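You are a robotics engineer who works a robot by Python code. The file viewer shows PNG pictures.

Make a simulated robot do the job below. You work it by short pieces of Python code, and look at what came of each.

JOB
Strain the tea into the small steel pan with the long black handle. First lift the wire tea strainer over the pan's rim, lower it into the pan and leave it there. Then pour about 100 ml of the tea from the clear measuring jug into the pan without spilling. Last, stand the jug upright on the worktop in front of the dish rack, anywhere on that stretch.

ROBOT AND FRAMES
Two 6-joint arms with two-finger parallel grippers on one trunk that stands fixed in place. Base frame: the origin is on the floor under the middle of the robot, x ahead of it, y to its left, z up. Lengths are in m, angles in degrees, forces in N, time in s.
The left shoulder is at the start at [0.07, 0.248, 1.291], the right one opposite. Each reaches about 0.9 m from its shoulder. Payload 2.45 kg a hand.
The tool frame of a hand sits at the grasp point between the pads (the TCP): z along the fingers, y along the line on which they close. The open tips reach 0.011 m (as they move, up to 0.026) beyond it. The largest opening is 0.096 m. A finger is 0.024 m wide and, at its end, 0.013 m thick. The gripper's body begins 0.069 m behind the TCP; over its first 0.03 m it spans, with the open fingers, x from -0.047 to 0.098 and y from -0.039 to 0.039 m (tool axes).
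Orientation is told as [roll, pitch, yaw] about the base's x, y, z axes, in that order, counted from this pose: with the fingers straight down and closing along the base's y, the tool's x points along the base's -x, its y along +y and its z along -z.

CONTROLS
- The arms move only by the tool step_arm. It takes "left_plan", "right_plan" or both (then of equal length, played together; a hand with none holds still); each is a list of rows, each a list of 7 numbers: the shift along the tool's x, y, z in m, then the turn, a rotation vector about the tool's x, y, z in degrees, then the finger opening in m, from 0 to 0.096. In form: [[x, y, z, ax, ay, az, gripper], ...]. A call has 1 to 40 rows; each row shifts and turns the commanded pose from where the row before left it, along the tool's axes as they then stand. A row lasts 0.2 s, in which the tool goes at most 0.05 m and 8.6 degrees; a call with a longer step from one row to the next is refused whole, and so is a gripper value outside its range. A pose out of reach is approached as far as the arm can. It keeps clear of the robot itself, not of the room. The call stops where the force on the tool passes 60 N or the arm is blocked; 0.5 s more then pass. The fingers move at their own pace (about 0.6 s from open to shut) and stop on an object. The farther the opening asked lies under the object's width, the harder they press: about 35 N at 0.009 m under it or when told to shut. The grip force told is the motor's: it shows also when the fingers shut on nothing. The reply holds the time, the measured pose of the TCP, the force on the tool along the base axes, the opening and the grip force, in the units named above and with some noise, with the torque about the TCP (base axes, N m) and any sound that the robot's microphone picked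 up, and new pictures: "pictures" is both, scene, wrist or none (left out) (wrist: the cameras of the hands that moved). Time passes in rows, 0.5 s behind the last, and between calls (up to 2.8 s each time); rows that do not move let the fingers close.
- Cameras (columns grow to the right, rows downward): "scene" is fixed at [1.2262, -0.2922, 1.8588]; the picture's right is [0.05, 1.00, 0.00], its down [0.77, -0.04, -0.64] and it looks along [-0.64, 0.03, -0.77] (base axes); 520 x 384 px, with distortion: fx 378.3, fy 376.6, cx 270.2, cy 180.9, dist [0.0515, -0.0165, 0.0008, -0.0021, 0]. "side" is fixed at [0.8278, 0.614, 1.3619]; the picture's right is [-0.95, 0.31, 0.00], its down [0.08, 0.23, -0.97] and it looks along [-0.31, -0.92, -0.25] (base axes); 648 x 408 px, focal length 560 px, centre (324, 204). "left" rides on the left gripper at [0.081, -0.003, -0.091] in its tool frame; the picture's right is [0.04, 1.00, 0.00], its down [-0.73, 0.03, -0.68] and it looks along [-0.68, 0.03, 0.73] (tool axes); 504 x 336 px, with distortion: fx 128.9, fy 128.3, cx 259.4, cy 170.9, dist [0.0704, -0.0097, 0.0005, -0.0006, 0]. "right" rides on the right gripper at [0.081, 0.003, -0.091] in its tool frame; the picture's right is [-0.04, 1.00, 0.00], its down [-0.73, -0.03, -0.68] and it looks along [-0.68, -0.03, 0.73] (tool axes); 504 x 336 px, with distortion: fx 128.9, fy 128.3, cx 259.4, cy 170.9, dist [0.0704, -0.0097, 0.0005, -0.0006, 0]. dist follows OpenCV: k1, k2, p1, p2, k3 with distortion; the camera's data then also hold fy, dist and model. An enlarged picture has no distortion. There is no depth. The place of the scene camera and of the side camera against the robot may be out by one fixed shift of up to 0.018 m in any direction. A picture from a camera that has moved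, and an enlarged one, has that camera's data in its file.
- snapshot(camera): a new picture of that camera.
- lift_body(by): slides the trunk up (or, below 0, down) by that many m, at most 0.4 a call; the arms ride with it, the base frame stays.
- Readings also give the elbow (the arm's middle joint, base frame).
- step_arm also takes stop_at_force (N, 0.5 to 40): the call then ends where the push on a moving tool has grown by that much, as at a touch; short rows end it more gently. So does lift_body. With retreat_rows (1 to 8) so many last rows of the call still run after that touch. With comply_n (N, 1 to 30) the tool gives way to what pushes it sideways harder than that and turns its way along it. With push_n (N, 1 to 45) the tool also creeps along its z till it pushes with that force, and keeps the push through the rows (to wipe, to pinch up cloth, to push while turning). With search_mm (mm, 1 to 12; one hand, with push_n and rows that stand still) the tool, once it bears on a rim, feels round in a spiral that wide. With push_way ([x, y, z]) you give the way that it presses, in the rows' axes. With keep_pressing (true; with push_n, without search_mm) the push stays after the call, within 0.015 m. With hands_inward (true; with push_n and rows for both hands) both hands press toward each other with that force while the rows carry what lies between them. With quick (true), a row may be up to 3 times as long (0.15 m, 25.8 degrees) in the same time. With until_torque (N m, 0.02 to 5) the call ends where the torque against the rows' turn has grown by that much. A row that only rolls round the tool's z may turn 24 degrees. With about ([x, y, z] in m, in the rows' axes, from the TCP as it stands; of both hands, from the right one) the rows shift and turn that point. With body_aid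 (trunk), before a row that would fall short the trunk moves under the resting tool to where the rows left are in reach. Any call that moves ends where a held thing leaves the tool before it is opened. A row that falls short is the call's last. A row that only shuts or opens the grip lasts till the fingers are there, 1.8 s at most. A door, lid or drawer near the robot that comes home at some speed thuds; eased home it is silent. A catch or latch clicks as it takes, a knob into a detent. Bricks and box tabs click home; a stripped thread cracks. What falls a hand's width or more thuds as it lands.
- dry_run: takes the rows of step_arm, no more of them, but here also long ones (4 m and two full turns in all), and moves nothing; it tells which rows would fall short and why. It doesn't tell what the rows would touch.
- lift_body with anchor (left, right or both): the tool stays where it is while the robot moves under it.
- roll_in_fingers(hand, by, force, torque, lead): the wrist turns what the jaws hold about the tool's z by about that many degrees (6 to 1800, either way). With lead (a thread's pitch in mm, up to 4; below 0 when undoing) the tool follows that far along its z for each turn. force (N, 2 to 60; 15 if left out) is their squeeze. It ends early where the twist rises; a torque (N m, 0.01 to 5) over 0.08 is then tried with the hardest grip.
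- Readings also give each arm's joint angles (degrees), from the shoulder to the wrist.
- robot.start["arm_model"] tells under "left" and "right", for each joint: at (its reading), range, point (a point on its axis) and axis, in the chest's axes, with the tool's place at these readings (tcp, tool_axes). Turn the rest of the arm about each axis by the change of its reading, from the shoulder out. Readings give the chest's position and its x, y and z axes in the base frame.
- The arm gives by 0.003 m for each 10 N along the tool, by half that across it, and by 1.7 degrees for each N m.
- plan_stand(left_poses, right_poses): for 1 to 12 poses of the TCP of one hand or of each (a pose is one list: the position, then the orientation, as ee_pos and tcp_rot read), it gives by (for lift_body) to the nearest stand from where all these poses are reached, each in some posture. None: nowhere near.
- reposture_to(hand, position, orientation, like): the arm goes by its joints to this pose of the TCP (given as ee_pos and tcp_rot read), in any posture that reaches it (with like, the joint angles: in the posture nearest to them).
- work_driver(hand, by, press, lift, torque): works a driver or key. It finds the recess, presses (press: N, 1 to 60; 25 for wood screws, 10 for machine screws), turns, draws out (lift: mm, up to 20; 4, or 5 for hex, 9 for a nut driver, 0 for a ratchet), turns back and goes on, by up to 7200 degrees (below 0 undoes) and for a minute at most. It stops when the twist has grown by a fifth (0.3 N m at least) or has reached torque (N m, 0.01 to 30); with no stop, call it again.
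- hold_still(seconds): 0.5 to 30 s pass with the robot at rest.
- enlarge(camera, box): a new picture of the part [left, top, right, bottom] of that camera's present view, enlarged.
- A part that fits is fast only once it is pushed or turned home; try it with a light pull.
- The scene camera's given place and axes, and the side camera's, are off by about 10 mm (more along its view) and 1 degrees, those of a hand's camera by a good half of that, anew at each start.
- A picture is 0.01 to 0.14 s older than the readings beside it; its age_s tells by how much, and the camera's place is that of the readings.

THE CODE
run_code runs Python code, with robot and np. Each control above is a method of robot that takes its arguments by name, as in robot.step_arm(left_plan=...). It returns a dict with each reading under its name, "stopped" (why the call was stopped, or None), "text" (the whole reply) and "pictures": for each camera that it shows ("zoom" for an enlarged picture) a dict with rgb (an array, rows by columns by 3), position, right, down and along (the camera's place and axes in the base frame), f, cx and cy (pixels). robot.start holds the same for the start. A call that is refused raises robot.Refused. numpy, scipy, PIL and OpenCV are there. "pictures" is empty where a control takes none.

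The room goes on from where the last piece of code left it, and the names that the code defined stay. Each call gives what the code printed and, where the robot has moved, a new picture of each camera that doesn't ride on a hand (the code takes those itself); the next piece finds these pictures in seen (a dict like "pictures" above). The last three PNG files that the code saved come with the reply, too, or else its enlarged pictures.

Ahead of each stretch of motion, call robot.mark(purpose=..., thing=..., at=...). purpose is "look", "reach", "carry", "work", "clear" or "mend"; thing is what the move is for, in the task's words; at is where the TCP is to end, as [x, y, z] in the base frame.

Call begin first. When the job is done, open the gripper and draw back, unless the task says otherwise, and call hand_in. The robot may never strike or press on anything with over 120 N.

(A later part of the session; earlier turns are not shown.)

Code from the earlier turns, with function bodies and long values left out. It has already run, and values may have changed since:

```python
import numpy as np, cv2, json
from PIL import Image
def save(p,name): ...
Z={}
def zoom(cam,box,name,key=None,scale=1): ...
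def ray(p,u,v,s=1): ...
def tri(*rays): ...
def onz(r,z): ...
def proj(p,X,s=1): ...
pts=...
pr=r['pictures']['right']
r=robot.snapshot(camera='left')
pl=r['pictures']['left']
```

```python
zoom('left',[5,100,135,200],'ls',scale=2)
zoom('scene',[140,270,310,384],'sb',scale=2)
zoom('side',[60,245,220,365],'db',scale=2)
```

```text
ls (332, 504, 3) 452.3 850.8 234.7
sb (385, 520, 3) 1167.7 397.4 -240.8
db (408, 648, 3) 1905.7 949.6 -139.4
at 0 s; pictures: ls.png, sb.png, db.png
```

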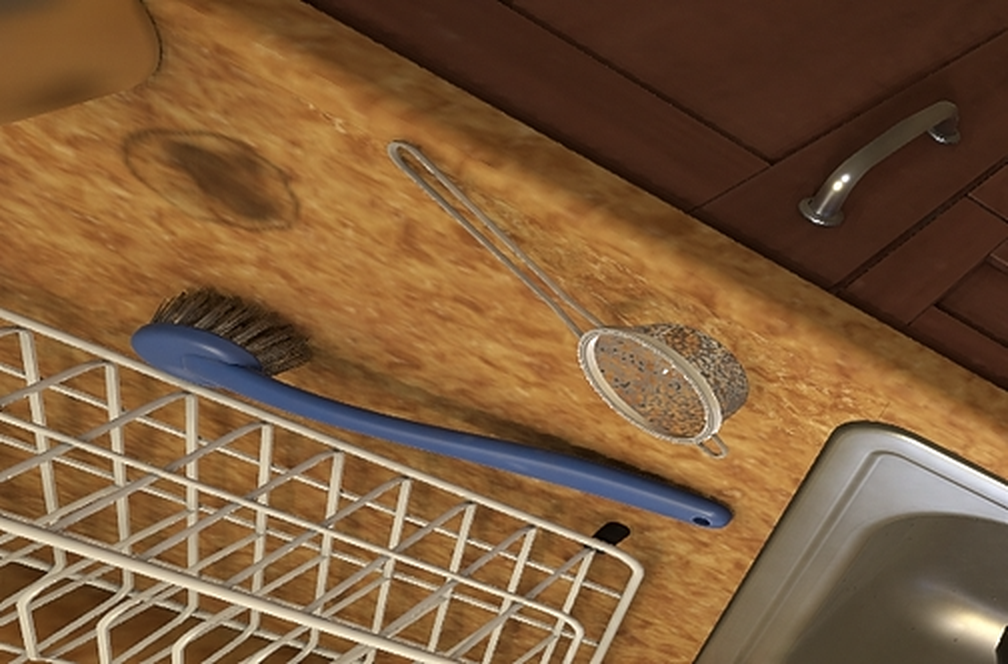

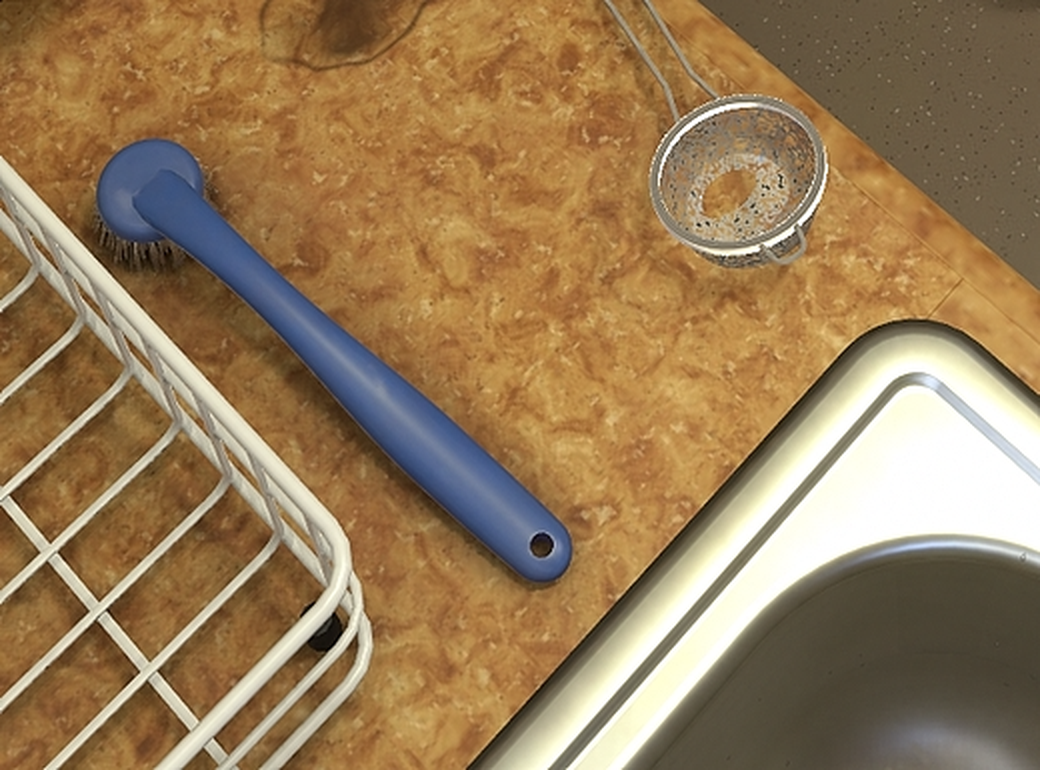

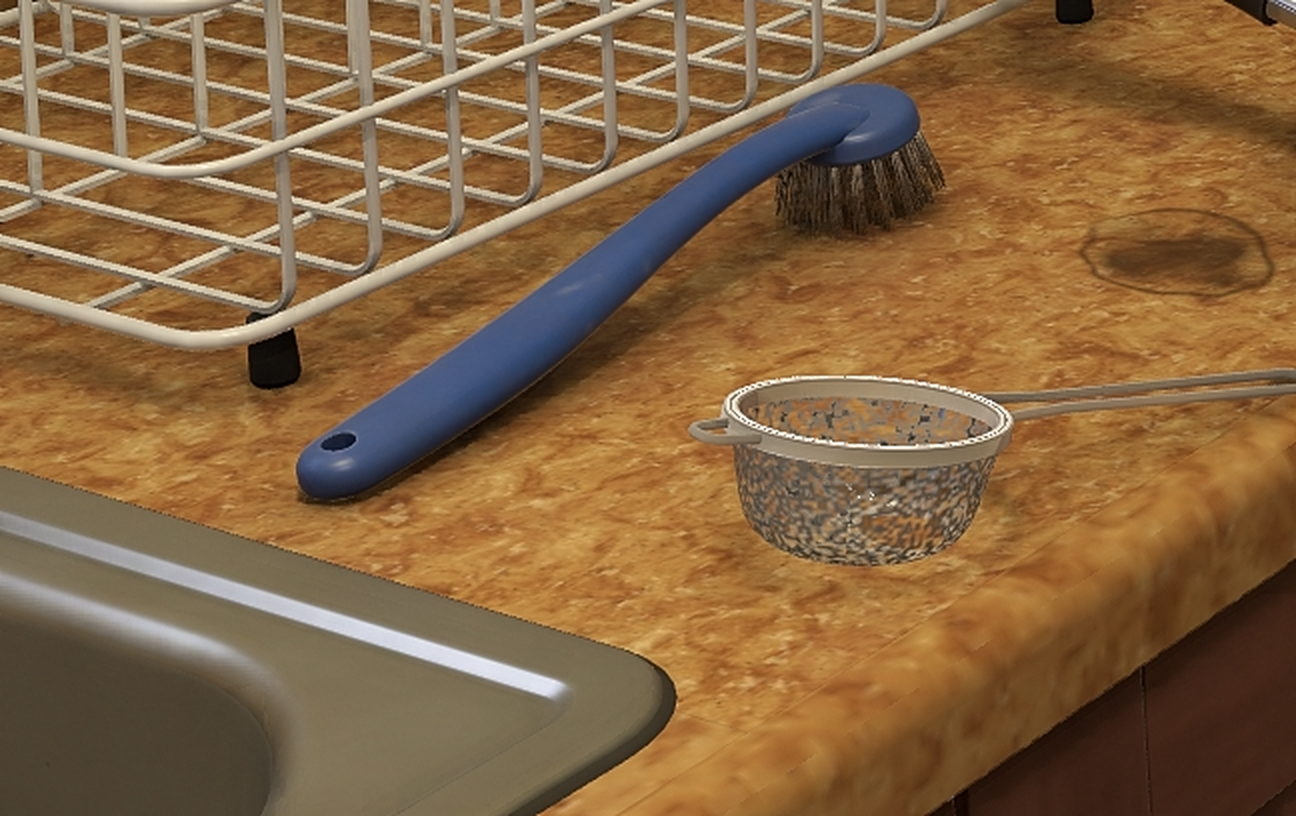

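```python
from scipy.spatial.transform import Rotation as Rot
from scipy.optimize import least_squares
R0=np.diag([-1.,1,-1])
def Rtool(rpy): return Rot.from_euler('xyz',rpy,degrees=True).as_matrix()@R0
def rpy_of(R): return Rot.from_matrix(R@R0.T).as_euler('xyz',degrees=True)
S=robot.start
TR=(np.array(S['right_ee_pos']),Rtool(S['right_tcp_rot'])); TL=(np.array(S['left_ee_pos']),Rtool(S['left_tcp_rot']))
Z['r0']=pr; Z['l0']=pl
camof=lambda k:{'s':'scene','d':'side','r':'right','l':'left'}[k[0]]
obs={
'str_tip':[('ss',275,112),('ds',1146,351),('rs',345,148),('ls',394,145)],
'str_hook':[('ss',627,673),('ds',86,447),('rs',625,568),('ls',720,454)],
'panhole':[('sp',113,652),('dp',108,127),('rp',345,601)],
'stain':[('sp',703,677),('dp',357,699),('ls',211,179)],
'spout':[('sj',392,87),('dj',905,100)],
'jughb':[('sj',527,742),('dj',338,610),('rp',135,298)],
'str_c':[('ss',530,513),('ds',385,413),('rs',561,474),('ls',648,386)],
'brushhole':[('sb',542,545),('db',339,441),('ls',702,521),('rs',441,652)],
'foot1':[('db',274,379),('ls',619,529)],
'foot2':[('dp',219,386),('rp',293,455)],
'sinkc':[('sb',917,378),('db',560,692),('ls',880,452),('rs',748,541)],
'hnd1':[('rs',654,62),('ls',945,130)],
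'hnd2':[('rs',640,194),('ls',820,212)],
}
# (hand, kind, sx, sy) ; tool x = -base x
fobs=[('R','k',-1,-1,'dR',416,287),('R','k',-1,1,'dR',652,404),('L','k',-1,-1,'dL',155,134),('L','k',-1,1,'dL',823,277),
('R','k',-1,-1,'sR',182,460),('R','k',-1,1,'sR',792,436),('L','k',-1,-1,'sL',657,516),
('R','p',-1,-1,'dR',450,594),('R','p',1,-1,'dR',591,585),('L','p',-1,-1,'dL',200,517),('L','p',1,-1,'dL',363,504),
('R','p',-1,-1,'sR',248,613),('R','p',-1,1,'sR',718,597),('L','p',-1,-1,'sL',607,715),
('R','p',1,-1,'rs',238,217),('R','p',-1,-1,'rs',308,403),('R','p',1,1,'r0',632,288),('R','p',-1,1,'r0',618,326),
('L','p',1,-1,'l0',411,313),('L','p',-1,-1,'l0',423,346),('L','p',1,1,'l0',610,321),('L','p',-1,1,'l0',597,350)]
cams=['scene','side','right','left']
def corr(p,c):
    q=dict(p); dR=Rot.from_rotvec(c[3:6]).as_matrix()
    q['position']=np.array(p['position'])+c[:3]
    for k in('right','down','along'): q[k]=dR@np.array(p[k])
    return q
names=list(obs)
X0=np.array([tri(*[ray(Z[a],u,w,2) for a,u,w in obs[n]])[0] for n in names])
def resid(x,verbose=False):
    C={c:x[6*i:6*i+6] for i,c in enumerate(cams)}
    k=x[24:27]; pd=x[27:30]; X=x[30:].reshape(-1,3); out=[]
    for c in cams:
        sp,sr=(0.013,np.radians(1)) if c in('scene','side') else (0.004,np.radians(0.6))
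        out+=list(C[c][:3]/sp)+list(C[c][3:]/sr)
    out+=list((pd-[0.0115,0.048,0.0105])/[0.001,0.0007,0.001])
    def e(a,u,v,P,w=1):
        p=corr(Z[a],C[camof(a)]); d=np.linalg.norm(P-p['position'])
        sig=np.hypot(2.0,0.0007*p['f']*2/d)*w
        return (proj(p,P,2)[0]-[u,v])/sig
    for n,P in zip(names,X):
        for a,u,v in obs[n]:
            r=e(a,u,v,P,2 if n in('jughb','spout','stain','foot1','foot2','sinkc') else 1); out+=list(r)
            if verbose: print(n,a,r.round(1))
    for h,kind,sx,sy,a,u,v in fobs:
        T=TR if h=='R' else TL; l=(k if kind=='k' else pd)*[sx,sy,1]
        r=e(a,u,v,T[0]+T[1]@l); out+=list(r)
        if verbose: print(h,kind,a,r.round(1))
    return np.array(out)
x0=np.concatenate([np.zeros(24),[0.015,0.057,-0.035],[0.012,0.048,0.011],X0.ravel()])
sol=least_squares(resid,x0,loss='soft_l1',x_scale=0.01)
resid(sol.x,True)
CC={c:sol.x[6*i:6*i+6] for i,c in enumerate(cams)}
for c in cams: print(c,CC[c][:3],np.degrees(CC[c][3:]))
print(sol.x[24:30])
cov=np.linalg.inv(sol.jac.T@sol.jac); sd=np.sqrt(np.diag(cov))
LM={}
for i,n in enumerate(names): LM[n]=sol.x[30+3*i:33+3*i]; print(n,LM[n],sd[30+3*i:33+3*i])
```

```text
str_tip ss [0.5 0.3]
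str_tip ds [0.4 0.5]
str_tip rs [-0.4  1.2]
str_tip ls [-0.4 -0.2]
str_hook ss [-0.3 -0.1]
str_hook ds [ 0.1 -0.2]
str_hook rs [ 0.  -0.4]
str_hook ls [0.5 0.5]
panhole sp [-0.1  0.2]
panhole dp [ 0.3 -0.1]
panhole rp [0.2 0.1]
stain sp [-0.5 -0.8]
stain dp [ 0.  -0.1]
stain ls [0.6 0.1]
spout sj [ 0.  -0.4]
spout dj [-0.3  0.2]
jughb sj [0.7 1. ]
jughb dj [-0.1 -0.1]
jughb rp [-0.8 -0.1]
str_c ss [-0.4 -0.1]
str_c ds [0.  0.6]
str_c rs [0.6 0.4]
str_c ls [-0.5  0.1]
brushhole sb [0.1 0.2]
brushhole db [-0.2 -0.5]
brushhole ls [-0.1 -0.3]
brushhole rs [ 0.3 -0.6]
foot1 db [-0.1 -0.3]
foot1 ls [ 0.2 -0.4]
foot2 dp [-0.2 -0.3]
foot2 rp [ 0.1 -0.5]
sinkc sb [-0.1 -0.1]
sinkc db [0.4 0.1]
sinkc ls [0.7 0.3]
sinkc rs [-0.5  0.4]
hnd1 rs [ 0.  -0.3]
hnd1 ls [-0.   0.4]
hnd2 rs [-0.   0.3]
hnd2 ls [ 0.  -0.3]
R k dR [-0.2  0.1]
R k dR [-0.2 -0.1]
L k dL [ 0.5 -0.1]
L k dL [-0.1  0.1]
R k sR [ 0.2 -0.1]
R k sR [0.3 0.1]
L k sL [-0.2 -0.1]
R p dR [-0.1  0. ]
R p dR [ 0. -0.]
L p dL [ 0.1 -0. ]
L p dL [-0.3 -0.1]
R p sR [0.4 0.2]
R p sR [-0.8 -0.3]
L p sL [0.1 0.1]
R p rs [ 0.3 -0.1]
R p rs [-0.3 -0.9]
R p r0 [-0.5  0.2]
R p r0 [0.4 1.1]
L p l0 [ 0.3 -0.4]
L p l0 [-0.5  0.3]
L p l0 [-0.1 -0.8]
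L p l0 [0.3 0.8]
scene [-0.0258 -0.017  -0.0194] [-0.5131 -0.4132  0.1576]
side [ 0.0004 -0.0062 -0.0022] [ 0.1036 -0.4413  0.8332]
right [ 0.007  -0.0003  0.0005] [-0.0189  0.0705 -0.0257]
left [-0.0091  0.0014  0.0014] [ 0.4235 -0.0481  0.5524]
[ 0.0129  0.0609 -0.0361  0.0116  0.0484  0.0105]
str_tip [ 0.6906 -0.3832  0.9176] [0.0017 0.0013 0.002 ]
str_hook [ 0.8534 -0.3031  0.9605] [0.0017 0.0011 0.0024]
panhole [ 0.7518 -0.6439  1.0135] [0.0013 0.0022 0.0021]
stain [ 0.7147 -0.4925  0.9154] [0.002  0.0026 0.0027]
spout [ 0.4545 -0.7334  1.058 ] [0.0025 0.004  0.0026]
jughb [ 0.6148 -0.6951  0.9469] [0.0019 0.0036 0.0026]
str_c [ 0.8117 -0.3232  0.9503] [0.0017 0.0011 0.0023]
brushhole [ 0.9451 -0.4     0.9285] [0.0019 0.0015 0.003 ]
foot1 [ 0.9695 -0.4819  0.9147] [0.0027 0.0061 0.0046]
foot2 [ 0.7227 -0.7286  0.9153] [0.0022 0.0051 0.0034]
sinkc [ 0.8866 -0.2562  0.9195] [0.0022 0.0017 0.003 ]
hnd1 [ 0.7735 -0.2974  0.6878] [0.0035 0.0021 0.0043]
hnd2 [ 0.7724 -0.2975  0.8177] [0.0027 0.0017 0.0032]
at 0 s; pictures: none, as the robot has not moved
```

```python
def cz(k): return corr(Z[k],CC[camof(k)])
def cr(k,u,v,s=2): return ray(cz(k),u,v,s)
def T3(*o): return tri(*[cr(*a) for a in o])
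def fitcircle(pts,x0,tilt=False,fixz=None):
    def f(x):
        n=np.array([x[4],x[5],1.]) if tilt else np.array([0,0,1.]); n/=np.linalg.norm(n)
        c=x[:3].copy()
        if fixz is not None: c[2]=fixz
        a=np.cross(n,[0,1,0]);a/=np.linalg.norm(a);b=np.cross(n,a)
        t=np.linspace(0,2*np.pi,1500); P=c+x[3]*(np.outer(np.cos(t),a)+np.outer(np.sin(t),b))
        out=[]
        for k,l in pts.items():
            p=cz(k); uv=proj(p,P,2); cc=uv.mean(0); sc=np.linalg.norm(c-p['position'])/(2*p['f'])*1000
            poly=uv.astype(np.float64)
            for q in l:
                q=np.array(q,float); d=poly[1:]-poly[:-1]; w=np.clip(((q-poly[:-1])*d).sum(1)/(d*d).sum(1),0,1)
                near=poly[:-1]+d*w[:,None]; dist=np.linalg.norm(near-q,axis=1); i=dist.argmin()
                out.append(dist[i]*np.sign((q-near[i])@(near[i]-cc))*sc)
        return np.array(out)
    s=least_squares(f,np.array(x0,float),x_scale=0.01,diff_step=1e-5); return s.x,s.fun.round(1)
print('pan rim',fitcircle({'sp':[(469,290),(490,370),(560,432),(670,450),(780,415),(860,340),(887,250),(860,170),(790,120),(710,103)],'dp':[(518,372),(560,416),(680,446),(800,452),(950,438),(1060,402),(1109,350),(600,302),(700,276)],'rp':[(663,350),(640,410),(560,435),(470,412),(380,355),(640,270),(560,178)]},[0.6,-0.49,0.985,0.06]))
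print('pan base',fitcircle({'sp':[(600,522),(690,548),(790,526),(860,465)],'dp':[(560,680),(680,728),(800,740),(950,722),(1060,680)]},[0.6,-0.49,0.915,0.058]))
print('pan inner bottom',fitcircle({'sp':[(526,390),(560,308),(640,248),(730,226),(810,242),(865,283)],'rp':[(422,122),(415,180),(450,260),(520,320),(600,354),(640,358)]},[0.6,-0.49,0.92,0.055]))
print('jug rim',fitcircle({'sj':[(176,310),(195,245),(190,370),(250,420),(340,434),(440,412),(525,365),(585,295),(608,230),(590,170)],'dj':[(423,135),(470,101),(560,84),(660,79),(480,166),(585,180),(655,181),(760,172)]},[0.51,-0.72,1.06,0.055]))
print('jug liquid',fitcircle({'sj':[(343,525),(375,450),(470,380),(550,361),(630,380),(680,450),(650,545),(560,605),(470,626)],'dj':[(473,537),(520,497),(600,482),(680,478),(780,488),(860,527),(800,571),(680,589),(560,581)]},[0.51,-0.72,0.95,0.05]))
print('jug base',fitcircle({'sj':[(420,660),(510,690),(600,667),(680,605),(712,530)],'dj':[(862,668)]},[0.51,-0.72,0.915,0.05],fixz=0.915))
print('strainer',fitcircle({'ss':[(371,535),(400,450),(470,395),(550,376),(640,402),(689,490),(660,580),(600,628),(510,652),(420,625)],'ds':[(137,402),(200,365),(330,352),(480,366),(590,398),(632,432),(580,468),(450,478),(300,466),(180,437)],'rs':[(470,460),(500,408),(560,395),(630,425),(657,485),(630,540),(570,553),(500,520)]},[0.81,-0.323,0.95,0.03,-0.2,-0.1],tilt=True))
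for n,o in {'kink1':[('ss',397,360),('rs',470,367),('ds',690,385)],'kink2':[('ss',444,338),('rs',492,349),('ds',705,409)],
 'wire1 end':[('ss',254,146),('rs',329,170),('ds',1085,346)],'wire2 end':[('ss',311,120),('rs',366,156),('ds',1140,372)],
 'jug h top':[('sj',416,432),('dj',445,184)],'jug h bend':[('sj',425,548),('dj',312,215)],'pan spout':[('sp',535,146),('rp',259,163),('dp',985,263)],
 'pan h start':[('sp',475,462),('dp',503,352),('rp',450,418)],'corner':[('sj',685,162),('dj',1275,622)]}.items(): print(n,*T3(*o))
```

```text
pan rim (array([ 0.6052, -0.4969,  0.985 ,  0.068 ]), array([-0. , -0.4,  0.4,  0.5, -0.1, -0.4, -0.3,  0.4, -0.1,  0.4,  0.1, -0. , -0.2, -0.1,  0.4,  0.2,  0.2,  0.1,  0.3, -0.5,  0.3,  0.5, -0.2,
       -0.8, -0.1, -0.2]))
pan base (array([ 0.6056, -0.4962,  0.9156,  0.0631]), array([-0.8,  0.5,  0.8, -1. ,  0.7, -0.6, -0.1, -0.1,  0.6]))
pan inner bottom (array([ 0.605 , -0.4967,  0.9192,  0.063 ]), array([ 0. ,  0.2, -0.2,  0.4,  0.1, -0.2, -0.3,  0.1,  1.2, -1.3, -0.8,  0.9]))
jug rim (array([ 0.5258, -0.7171,  1.0597,  0.0588]), array([-0.6, -0.3,  0.2,  1. ,  0.7, -0. , -0.2, -0.8,  0.4,  0.3, -1. ,  0.5,  0.5,  0.2, -0.4,  0.2,  0.3,  0.1]))
jug liquid (array([ 0.5251, -0.7162,  0.9526,  0.0498]), array([ 0.5, -0.7, -0.6,  0.2, -0.3, -0.2,  0.6, -0.8,  0. , -0.1,  1. ,  0.3, -0. , -0.5,  0.7,  0.5,  0.2, -0.4]))
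jug base (array([ 0.5231, -0.7171,  0.8963,  0.0491]), array([ 0. ,  0.5, -0.5, -0.5,  0.7, -0.3]))
strainer (array([ 0.8116, -0.3228,  0.951 ,  0.036 , -0.2074, -0.159 ]), array([ 0.4,  0.5,  0.1,  0.1,  0. , -0.1,  0.2, -0.3, -0.2, -0.1, -0.4, -0.7, -0.1, -0.1, -0.4, -0.3,  0.2, -0.1, -0.1,  0.2,  0.6, -0.6, -0.6,
        0.6,  0. ,  0.4,  0.1,  0. ]))
kink1 [ 0.7669 -0.3524  0.9369] [0.000613815553915692, 0.0013338977224900172, 0.0015423691144496909]
kink2 [ 0.7626 -0.3428  0.9358] [0.0011977674388291757, 0.0011389624567771123, 0.0015758659054004264]
wire1 end [ 0.6989 -0.3897  0.9168] [0.0009733830202693853, 0.0012070558131993248, 0.0010185431622176365]
wire2 end [ 0.6928 -0.3754  0.9178] [0.0008169198689841593, 0.0007926077923729368, 0.00023375206871389915]
jug h top [ 0.5819 -0.7003  1.0535] [0.0008023440879634805, 0.0008023440879636251]
jug h bend [ 0.6175 -0.6914  1.0498] [1.2558611782340237e-05, 1.2558611782396036e-05]
pan spout [ 0.5527 -0.5493  0.9861] [0.0004113885991240821, 0.0007932749771186586, 0.001083543805067042]
pan h start [ 0.6684 -0.5587  0.9735] [0.0006865671955557529, 0.0009478555799867678, 0.0012720091414889368]
corner [ 0.3615 -0.7023  0.916 ] [0.0009050315405163186, 0.0009050315405163485]
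at 0 s; pictures: none, as the robot has not moved
```

```python
AM=S['arm_model']['right']; qa=np.array(AM['at']); rng=np.array(AM['range'])
Pj=np.array(AM['point']); Aj=np.array(AM['axis'])
chestP=np.array(S['chest position']); chestR=np.array(S['chest axes']).T
def fk(q,dz=0,full=False):
    R=np.eye(3);t=np.zeros(3);js=[]
    for i in range(7):
        js.append(R@Pj[i]+t)
        if i==2: continue
        Ri=Rot.from_rotvec(Aj[i]/np.linalg.norm(Aj[i])*np.radians(q[i]-qa[i])).as_matrix()
        t=R@(Pj[i]-Ri@Pj[i])+t; R=R@Ri
    p=chestP+[0,0,dz]+chestR@(R@np.array(AM['tcp'])+t); Rr=chestR@R@np.array(AM['tool_axes']).T
    if full: return p,Rr,[chestP+[0,0,dz]+chestR@j for j in js]
    return p,Rr
print(fk(qa),TR)
idx=[0,1,3,4,5,6]
def ik(p,R,q0,dz=0):
    def f(x):
        q=np.zeros(7);q[idx]=x;pp,RR=fk(q,dz)
        return np.r_[(pp-p)*1000,np.degrees(Rot.from_matrix(RR@R.T).as_rotvec())*3]
    s=least_squares(f,np.clip(np.array(q0)[idx],rng[idx,0]+.01,rng[idx,1]-.01),bounds=(rng[idx,0],rng[idx,1]),max_nfev=60)
    q=np.zeros(7);q[idx]=s.x;return q,np.linalg.norm(s.fun)
up=np.array([0,0,1.])
def dirv(a): return np.array([np.cos(np.radians(a)),np.sin(np.radians(a)),0])
PAN=np.array([0.6052,-0.4968,0.985]); JUG=np.array([0.5255,-0.7167,0.915]); ZT=0.915
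def jugR(sdeg,tilt):
    s=dirv(sdeg); l=np.cross(up,s); R=np.stack([s,l,up],1)
    return R@Rot.from_euler('y',tilt,degrees=True).as_matrix()
def graspJ(pitch,camtop,h=0.082,rad=0.095):
    c,s=np.cos(np.radians(pitch)),np.sin(np.radians(pitch))
    z=np.array([0,c,-s]); x=np.array([0,-s,-c])*(-1 if camtop else 1); y=np.cross(z,x)
    return np.array([-rad,0,h]),np.stack([x,y,z],1)
LIP=np.array([0.073,0,0.144])
for pitch,top in[(60,0),(55,0),(45,1),(30,1)]:
    g,Rg=graspJ(pitch,top); print('pitch',pitch,'top',top)
    q=qa.copy()
    if top: q[6]=120
    for nm,sd,tl,lip,base in[('grasp',194.5,0,None,JUG),('lift',194.5,0,None,JUG+[0,0,0.13]),('pre',205,35,PAN+[0,0,0.12],None),('p60',205,60,PAN+[0,0,0.04],None),('p78',205,78,PAN+[0,0,0.025],None),('back',215,35,PAN+[0.02,0.02,0.12],None),('place',250,0,None,np.array([0.771,-0.431,0.915]))]:
        Rj=jugR(sd,tl); b=base if base is not None else lip-Rj@LIP
        q,e=ik(b+Rj@g,Rj@Rg,q); print('  ',nm,q.round(0),round(e,1),fk(q,0,True)[2][3])
```

```text
(array([ 0.5591, -0.2485,  1.192 ]), array([[-1.    , -0.    ,  0.004 ],
       [ 0.    ,  1.    , -0.0003],
       [-0.004 , -0.0003, -1.    ]])) (array([ 0.5635, -0.2482,  1.1892]), array([[-1.    ,  0.    ,  0.    ],
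       [ 0.    ,  1.    ,  0.0017],
       [ 0.    ,  0.0017, -1.    ]]))
pitch 60 top 0
   grasp [108.  37.   0.  56. -55. -36.  80.] 0.0 [ 0.3652 -0.4739  1.356 ]
   lift [125.  38.   0.  61. -58. -47.  75.] 0.0 [ 0.3293 -0.4815  1.4349]
   pre [127.  16.   0.  80. -85. -12. 138.] 0.0 [ 0.3769 -0.3498  1.4855]
   p60 [128.  26.   0.  96.  -7.  33.  60.] 0.0 [ 0.3547 -0.4121  1.4765]
   p78 [130.  36.   0. 105. -21.  54.  70.] 0.0 [ 0.3249 -0.467   1.4628]
   back [128.  13.   0.  81.  96.   6. -48.] 0.0 [ 0.3785 -0.3341  1.4905]
   place [ 102.    6.    0.   50.  160.   24. -149.] 0.0 [ 0.442  -0.2849  1.3416]
pitch 55 top 0
   grasp [109.  36.   0.  60. -68. -34.  93.] 0.0 [ 0.3668 -0.4707  1.3598]
   lift [126.  38.   0.  65. -68. -46.  85.] 0.0 [ 0.328  -0.4798  1.44  ]
   pre [ 127.   14.    0.   81. -101.  -17.  156.] 0.0 [ 0.3808 -0.3381  1.4849]
   p60 [ 130.   21.    0.   85. -113.   -9.  172.] 61.5 [ 0.3585 -0.3834  1.493 ]
   p78 [ 139.   33.    0.   91. -117.   -3.  172.] 103.2 [ 0.3    -0.4519  1.5101]
   back [ 128.   11.    0.   83. -115.  -11.  166.] 0.0 [ 0.381  -0.3227  1.4911]
   place [104.   5.   0.  56. -35. -17.  46.] 0.0 [ 0.4407 -0.2828  1.3514]
pitch 45 top 1
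   grasp [108.  35.   0.  66.  89.  36. 117.] 0.0 [ 0.3731 -0.4622  1.3592]
   lift [126.  37.   0.  72.  92.  45. 104.] 0.0 [ 0.3301 -0.475   1.4436]
   pre [125.  10.   0.  82.  68.  27. 171.] 0.0 [ 0.391  -0.3139  1.478 ]
   p60 [128.  16.   0.  84.  73.  20. 172.] 68.5 [ 0.3738 -0.3496  1.4904]
   p78 [137.  26.   0.  90.  72.  13. 172.] 111.5 [ 0.3208 -0.4144  1.5187]
   back [126.   7.   0.  84.  62.  21. 172.] 6.0 [ 0.3892 -0.2964  1.4862]
   place [105.   5.   0.  64.  75.  12. 116.] 0.0 [ 0.4398 -0.2786  1.3585]
pitch 30 top 1
   grasp [105.  32.   0.  69.  67.  47. 140.] 0.0 [ 0.3873 -0.446   1.3412]
   lift [124.  35.   0.  78.  69.  52. 127.] 0.0 [ 0.343  -0.4649  1.4354]
   pre [120.   4.   0.  78.  72.  43. 172.] 6.6 [ 0.4096 -0.2777  1.4525]
   p60 [123.   8.   0.  78.  83.  38. 172.] 75.1 [ 0.4005 -0.2982  1.4658]
   p78 [132.  15.   0.  85.  87.  30. 172.] 119.7 [ 0.3603 -0.3457  1.5113]
   back [122.   1.   0.  81.  68.  37. 172.] 15.7 [ 0.4049 -0.2577  1.4643]
   place [103.   4.   0.  71.  30.  30. 161.] 0.0 [ 0.4423 -0.2721  1.3463]
at 0 s; pictures: none, as the robot has not moved
```

```python
from scipy.spatial.transform import Slerp
def slerp(Ra,Rb,t): return Ra@Rot.from_rotvec(Rot.from_matrix(Ra.T@Rb).as_rotvec()*t).as_matrix()
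def follow(poses,q,dz=0,n=6,show=True):
    qs=[]
    for (nm,pa,Ra),(nb,pb,Rb) in zip(poses[:-1],poses[1:]):
        mn=999;me=0
        for t in np.linspace(0,1,n+1)[1:]:
            q,e=ik(pa+(pb-pa)*t,slerp(Ra,Rb,t),q,dz); mn=min(mn,abs(q[5])); me=max(me,e)
        if show: print('  ',nb,q.round(0),'min|q5|',round(mn),'err',round(me,1))
    return q
HD=206.8
def strR(hd,slope):   # columns: a (along the handle), lateral, normal ; slope>0 = handle up
    a=dirv(hd)*np.cos(np.radians(slope))+up*np.sin(np.radians(slope)); l=np.cross(up,dirv(hd)); return np.stack([a,l,np.cross(a,l)],1)
SC=np.array([0.8116,-0.3228,0.951]); RS0=strR(HD,-14.2)
def toolR(hd,lean):  # tool x heading hd ; lean>0 fingers point away from x heading
    M=strR(hd,-lean); return np.stack([M[:,0],-M[:,1],-M[:,2]],1)
Rg_s=toolR(HD,10); Wp=np.array([0.7388,-0.3607,0.9292]); Pg_s=Wp-Rg_s[:,2]*(0.026-0.0095)
print(rpy_of(Rg_s),Pg_s)
gs=RS0.T@(Pg_s-SC); Rgs=RS0.T@Rg_s
RS1=strR(HD,27.5); SC1=np.array([PAN[0],PAN[1],0.9555])+dirv(HD)*0.003
for dz in (0,-0.12):
  for pitch in (35,):
    g,Rg=graspJ(pitch,1); print('dz',dz,'pitch',pitch)
    P=[('start',*TR),('pre',Pg_s+[0,0,.06],Rg_s),('gs',Pg_s,Rg_s),('up',Pg_s+[-0.05,-0.05,.12],Rg_s),('over',SC1+RS1@gs+[0,0,0.08],RS1@Rgs),('in',SC1+RS1@gs,RS1@Rgs),('out',SC1+RS1@gs+[0,0,0.08],RS1@Rgs)]
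    Rj=jugR(194.5,0); P.append(('prej',JUG+Rj@g-(Rj@Rg)[:,2]*0.08,Rj@Rg))
    for nm,sd,tl,lip,base in[('grasp',194.5,0,None,JUG),('lift',194.5,0,None,JUG+[0,0,0.13]),('pre',195,35,PAN+[0,0,0.14],None),('p60',195,60,PAN+[0,0,0.04],None),('p78',195,78,PAN+[0,0,0.025],None),('back',205,35,PAN+[0.02,0.02,0.12],None),('place',235,0,None,np.array([0.765,-0.437,0.915]))]:
        Rj=jugR(sd,tl); b=base if base is not None else lip-Rj@LIP
        P.append((nm,b+Rj@g,Rj@Rg))
    P.append(('retreat',P[-1][1]-P[-1][2][:,2]*0.12,P[-1][2]))
    follow(P,qa.copy(),dz)
```

```text
[  0.  -10.   26.8] [ 0.7362 -0.362   0.9454]
dz 0 pitch 35
   pre [105.  12.   0.  48.   4. -48. -42.] min|q5| 42 err 0.0
   gs [ 97.  12.   0.  43.   7. -47. -43.] min|q5| 47 err 0.0
   up [119.  20.   0.  66.  -3. -45. -43.] min|q5| 44 err 0.0
   over [119.  25.   0.  64. -35. -79. -32.] min|q5| 51 err 0.0
   in [109.  25.   0.  61. -33. -73. -32.] min|q5| 73 err 0.0
   out [119.  25.   0.  64. -35. -79. -32.] min|q5| 74 err 0.0
   prej [ 117.   30.    0.   85. -111.  -51.  -40.] min|q5| 51 err 0.0
   grasp [ 106.   33.    0.   69. -108.  -43.  -46.] min|q5| 43 err 0.0
   lift [ 125.   36.    0.   76. -104.  -49.  -60.] min|q5| 44 err 0.0
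   pre [120.   7.   0.  71. -96. -43. -18.] min|q5| 43 err 0.0
   p60 [ 120.   10.    0.   88. -134.  -52.   38.] min|q5| 43 err 0.0
   p78 [ 123.   15.    0.  100. -149.  -68.   62.] min|q5| 55 err 0.0
   back [ 120.    4.    0.   76. -107.  -37.   -9.] min|q5| 37 err 0.0
   place [  99.    1.    0.   56. -103.  -28.  -54.] min|q5| 28 err 0.0
   retreat [ 118.   -6.    0.   87. -115.  -34.  -32.] min|q5| 29 err 0.0
dz -0.12 pitch 35
   pre [117.  13.   0.  50.   1. -58. -39.] min|q5| 56 err 0.0
   gs [111.  13.   0.  51.   2. -52. -40.] min|q5| 52 err 0.0
   up [129.  19.   0.  63.  -6. -57. -40.] min|q5| 52 err 0.0
   over [129.  25.   0.  62. -37. -91. -35.] min|q5| 64 err 0.0
   in [123.  26.   0.  64. -36. -83. -33.] min|q5| 83 err 0.0
   out [129.  25.   0.  62. -37. -91. -35.] min|q5| 84 err 0.0
   prej [ 133.   32.    0.   89. -104.  -56.  -54.] min|q5| 56 err 0.0
   grasp [ 124.   36.    0.   76. -105.  -49.  -58.] min|q5| 49 err 0.0
   lift [138.  35.   0.  75. -96. -55. -75.] min|q5| 50 err 0.0
   pre [130.   6.   0.  69. -83. -44. -36.] min|q5| 44 err 0.0
   p60 [ 134.   11.    0.   90. -125.  -47.   24.] min|q5| 42 err 0.0
   p78 [ 138.   15.    0.  103. -144.  -60.   51.] min|q5| 49 err 0.0
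   back [131.   4.   0.  75. -90. -36. -30.] min|q5| 36 err 0.0
   place [114.   1.   0.  65. -92. -27. -67.] min|q5| 27 err 0.0
   retreat [132.  -6.   0.  90. -98. -29. -52.] min|q5| 28 err 0.0
at 0 s; pictures: none, as the robot has not moved
```

```python
CMD=[np.array([0.5635,-0.2482,1.1892]),Rtool([0,0,0]),0.096]
def rows_of(poses):
    p,R=CMD[0].copy(),CMD[1].copy(); rows=[]
    for pp,RR,g in poses:
        d=R.T@(pp-p); w=np.degrees(Rot.from_matrix(R.T@RR).as_rotvec())
        rows.append([float(x) for x in (*d,*w,g)]); p,R=pp,RR
    return rows
LAST={}
def meas(r): return np.array(r['right_ee_pos']),Rtool(r['right_tcp_rot'])
def go(poses,pictures='none',**kw):
    rows=rows_of(poses); r=robot.step_arm(right_plan=rows,pictures=pictures,**kw)
    p,R=meas(r)
    if r['stopped']: CMD[0],CMD[1]=p,R; CMD[2]=poses[-1][2]
    else: CMD[0],CMD[1],CMD[2]=poses[-1][0].copy(),poses[-1][1].copy(),poses[-1][2]
    print('t',r['time_s'],'stopped',r['stopped'],'pos',p,'err',(p-poses[-1][0]),'roterr',np.degrees(Rot.from_matrix(R@poses[-1][1].T).as_rotvec()).round(2))
    print(' F',r['right_contact_force'],'M',r['right_moment'],'w',r['right_gripper_width'],'gf',r['right_grasp_force'],'q',r['right_joint angles'],'chest',r['chest position'])
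    for ln in r['text'].split('\n'):
        if not ln.startswith(('left_','right_','chest','trunk','time_s')): print(' |',ln)
    LAST['r']=r; return r
def ease(t): return t*t*(3-2*t)
def bez(P,t):
    P=[np.array(p,float) for p in P]
    while len(P)>1: P=[a+(b-a)*t for a,b in zip(P[:-1],P[1:])]
    return P[0]
def move(p,R,g,n,via=(),rot=(0,1),start=None):
    p0,R0_,g0=start or CMD; out=[]
    for i in range(1,n+1):
        t=ease(i/n); tr=ease(np.clip((i/n-rot[0])/(rot[1]-rot[0]),0,1))
        out.append((bez([p0,*via,p],t),slerp(R0_,R,tr),g))
    return out
def check(poses):
    r=np.array(rows_of(poses)); print('rows',len(r),'max step',np.linalg.norm(r[:,:3],axis=1).max().round(4),'max turn',np.linalg.norm(r[:,3:6],axis=1).max().round(2))
pre=Pg_s-Rg_s[:,2]*0.04
ps=move(pre,Rg_s,0.036,11,via=[pre-Rg_s[:,2]*0.12]); check(ps)
print(robot.dry_run(right_plan=rows_of(ps))['text'])
robot.mark(purpose='reach',thing='wire tea strainer',at=Pg_s.tolist())
r=go(ps)
zoom('side',[140,240,270,335],'d1',scale=2)
zoom('right',[190,100,330,230],'r1',scale=2)
zoom('scene',[205,215,315,310],'s1',scale=2)
```

```text
rows 11 max step 0.042 max turn 3.89
every row is in reach
t 3.5 stopped None pos [ 0.7294 -0.3651  0.9843] err [-0.0006  0.     -0.0005] roterr [-0. -0. -0.]
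 F [-0.9, 0.3, -0.3] M [0.02, 0.01, -0.01] w 0.0366 gf 0.1 q [105.3, 13.0, 0.0, 52.6, 4.2, -44.4, -42.4] chest [0.0055, -0.0011, 1.2906]
 | right joints allow a turn about the tool's z of: [210.0, -130.0]
d1 (408, 648, 3) 2407.1 835.1 -154.6
r1 (332, 504, 3) 332.9 250.3 180.4
s1 (385, 520, 3) 1538.5 301.0 -138.9
at 4 s; pictures: scene, side, d1.png, r1.png, s1.png
```

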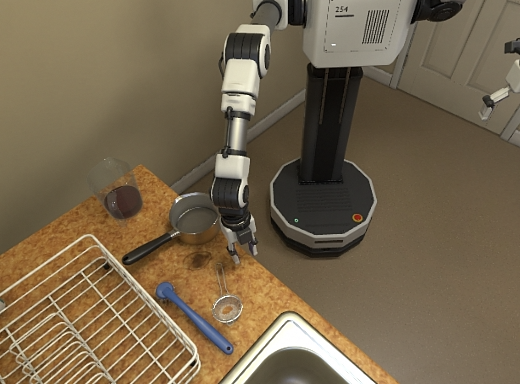

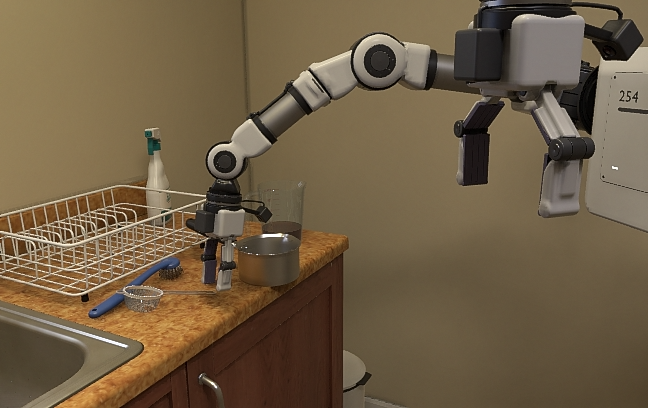

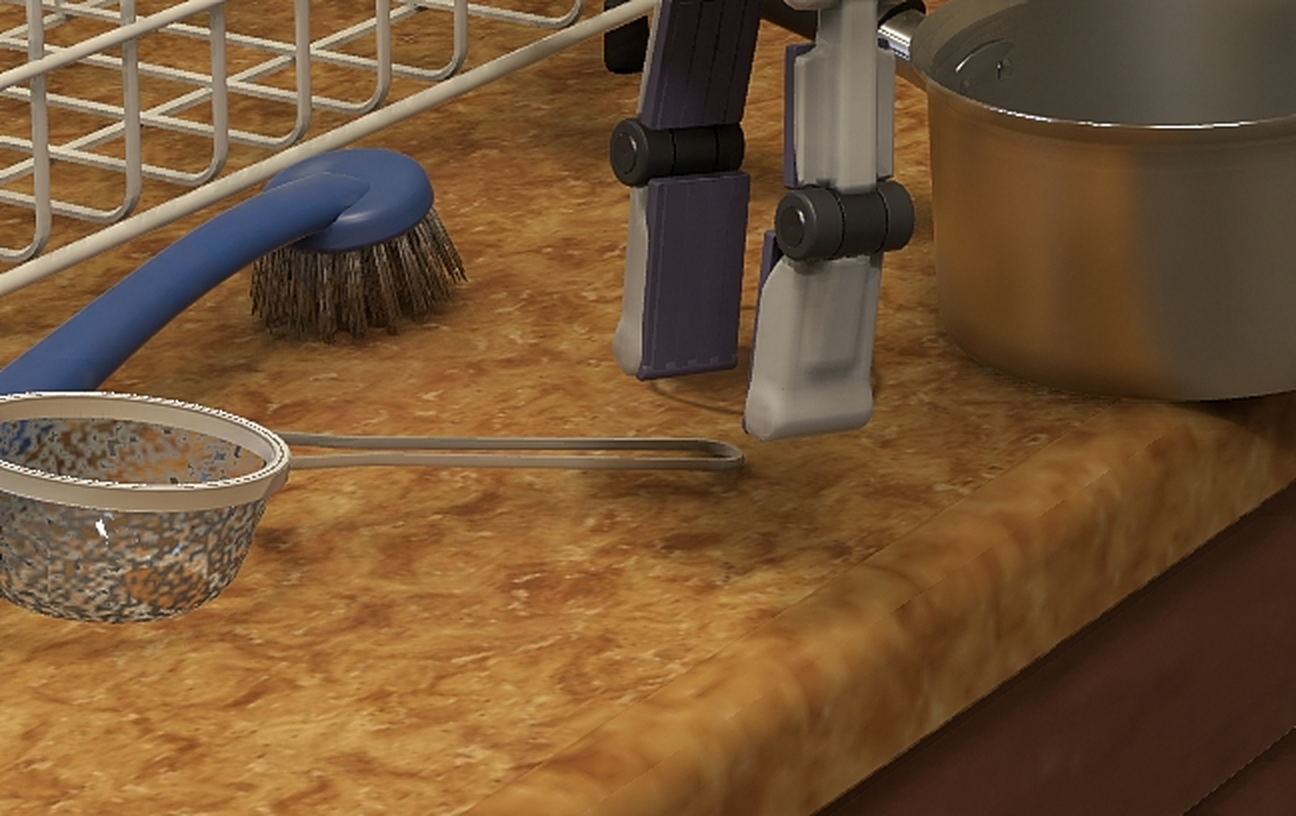

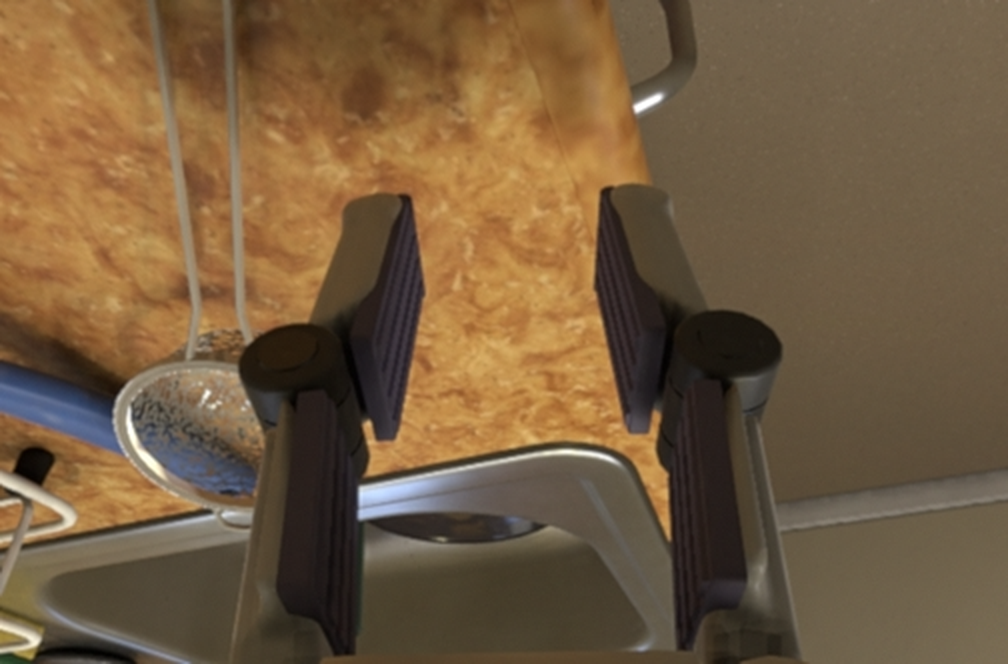

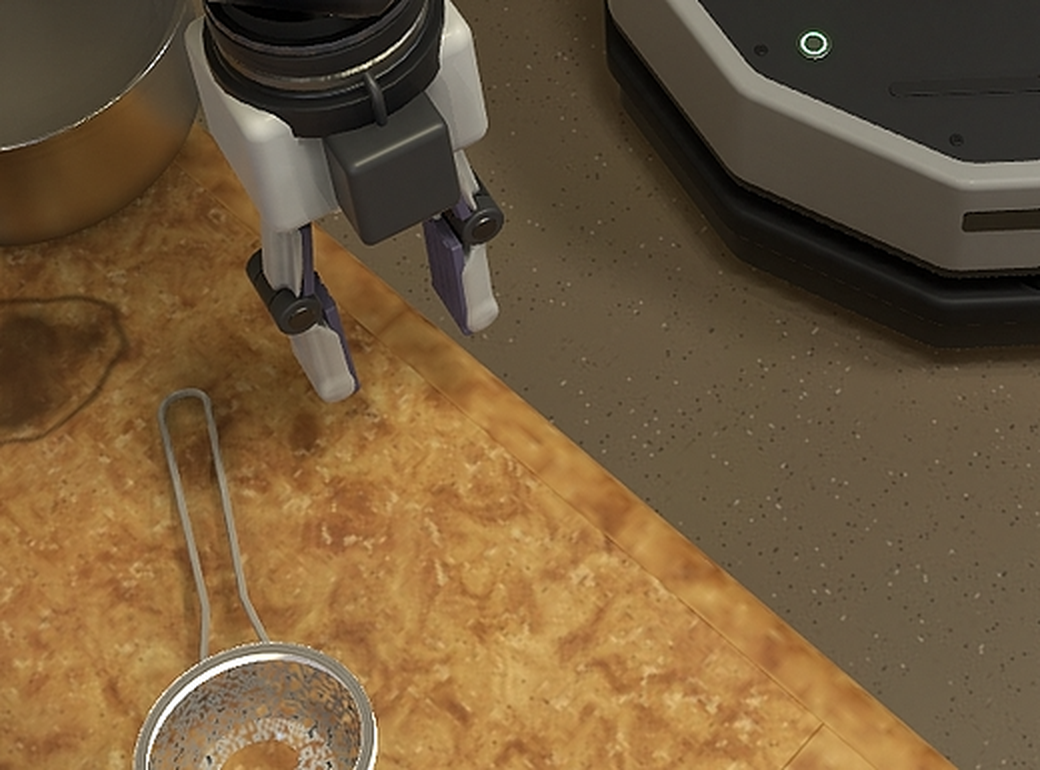

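```python
zoom('side',[115,265,235,340],'d2',scale=2)
zoom('right',[150,60,290,220],'r2',scale=2)
zoom('scene',[180,250,285,330],'s2',scale=2)
print(r['text'])
```

```text
d2 (408, 648, 3) 3026.6 1128.6 -327.9
r2 (332, 504, 3) 275.3 331.2 227.7
s2 (385, 520, 3) 1832.8 441.3 -334.5
time_s: 3.5
left_ee_pos: [0.5636, 0.2467, 1.2656]
left_tcp_rot: [0.0, 0.1, 0.0]
left_contact_force: [0.0, 0.0, 0.0]
left_moment: [0.01, -0.01, 0.01]
left_gripper_width: 0.096
left_grasp_force: 0.1
left_joint angles: [151.9, 0.0, 0.0, 92.6, 0.0, -59.1, 0.0]
left_elbow: [0.2717, 0.2472, 1.6073]
right_ee_pos: [0.7294, -0.3651, 0.9843]
right_tcp_rot: [0.0, -10.0, 26.8]
right_contact_force: [-0.9, 0.3, -0.3]
right_moment: [0.02, 0.01, -0.01]
right_gripper_width: 0.0366
right_grasp_force: 0.1
right_joint angles: [105.3, 13.0, 0.0, 52.6, 4.2, -44.4, -42.4]
right_elbow: [0.4301, -0.332, 1.3567]
right joints allow a turn about the tool's z of: [210.0, -130.0]
trunk travel left (down, up): [-0.775, 0.065]
chest position: [0.0055, -0.0011, 1.2906]
chest axes: [[1.0, 0.0, -0.0045], [0.0, 1.0, 0.0005], [0.0045, -0.0005, 1.0]]
at 4 s; pictures: d2.png, r2.png, s2.png
```

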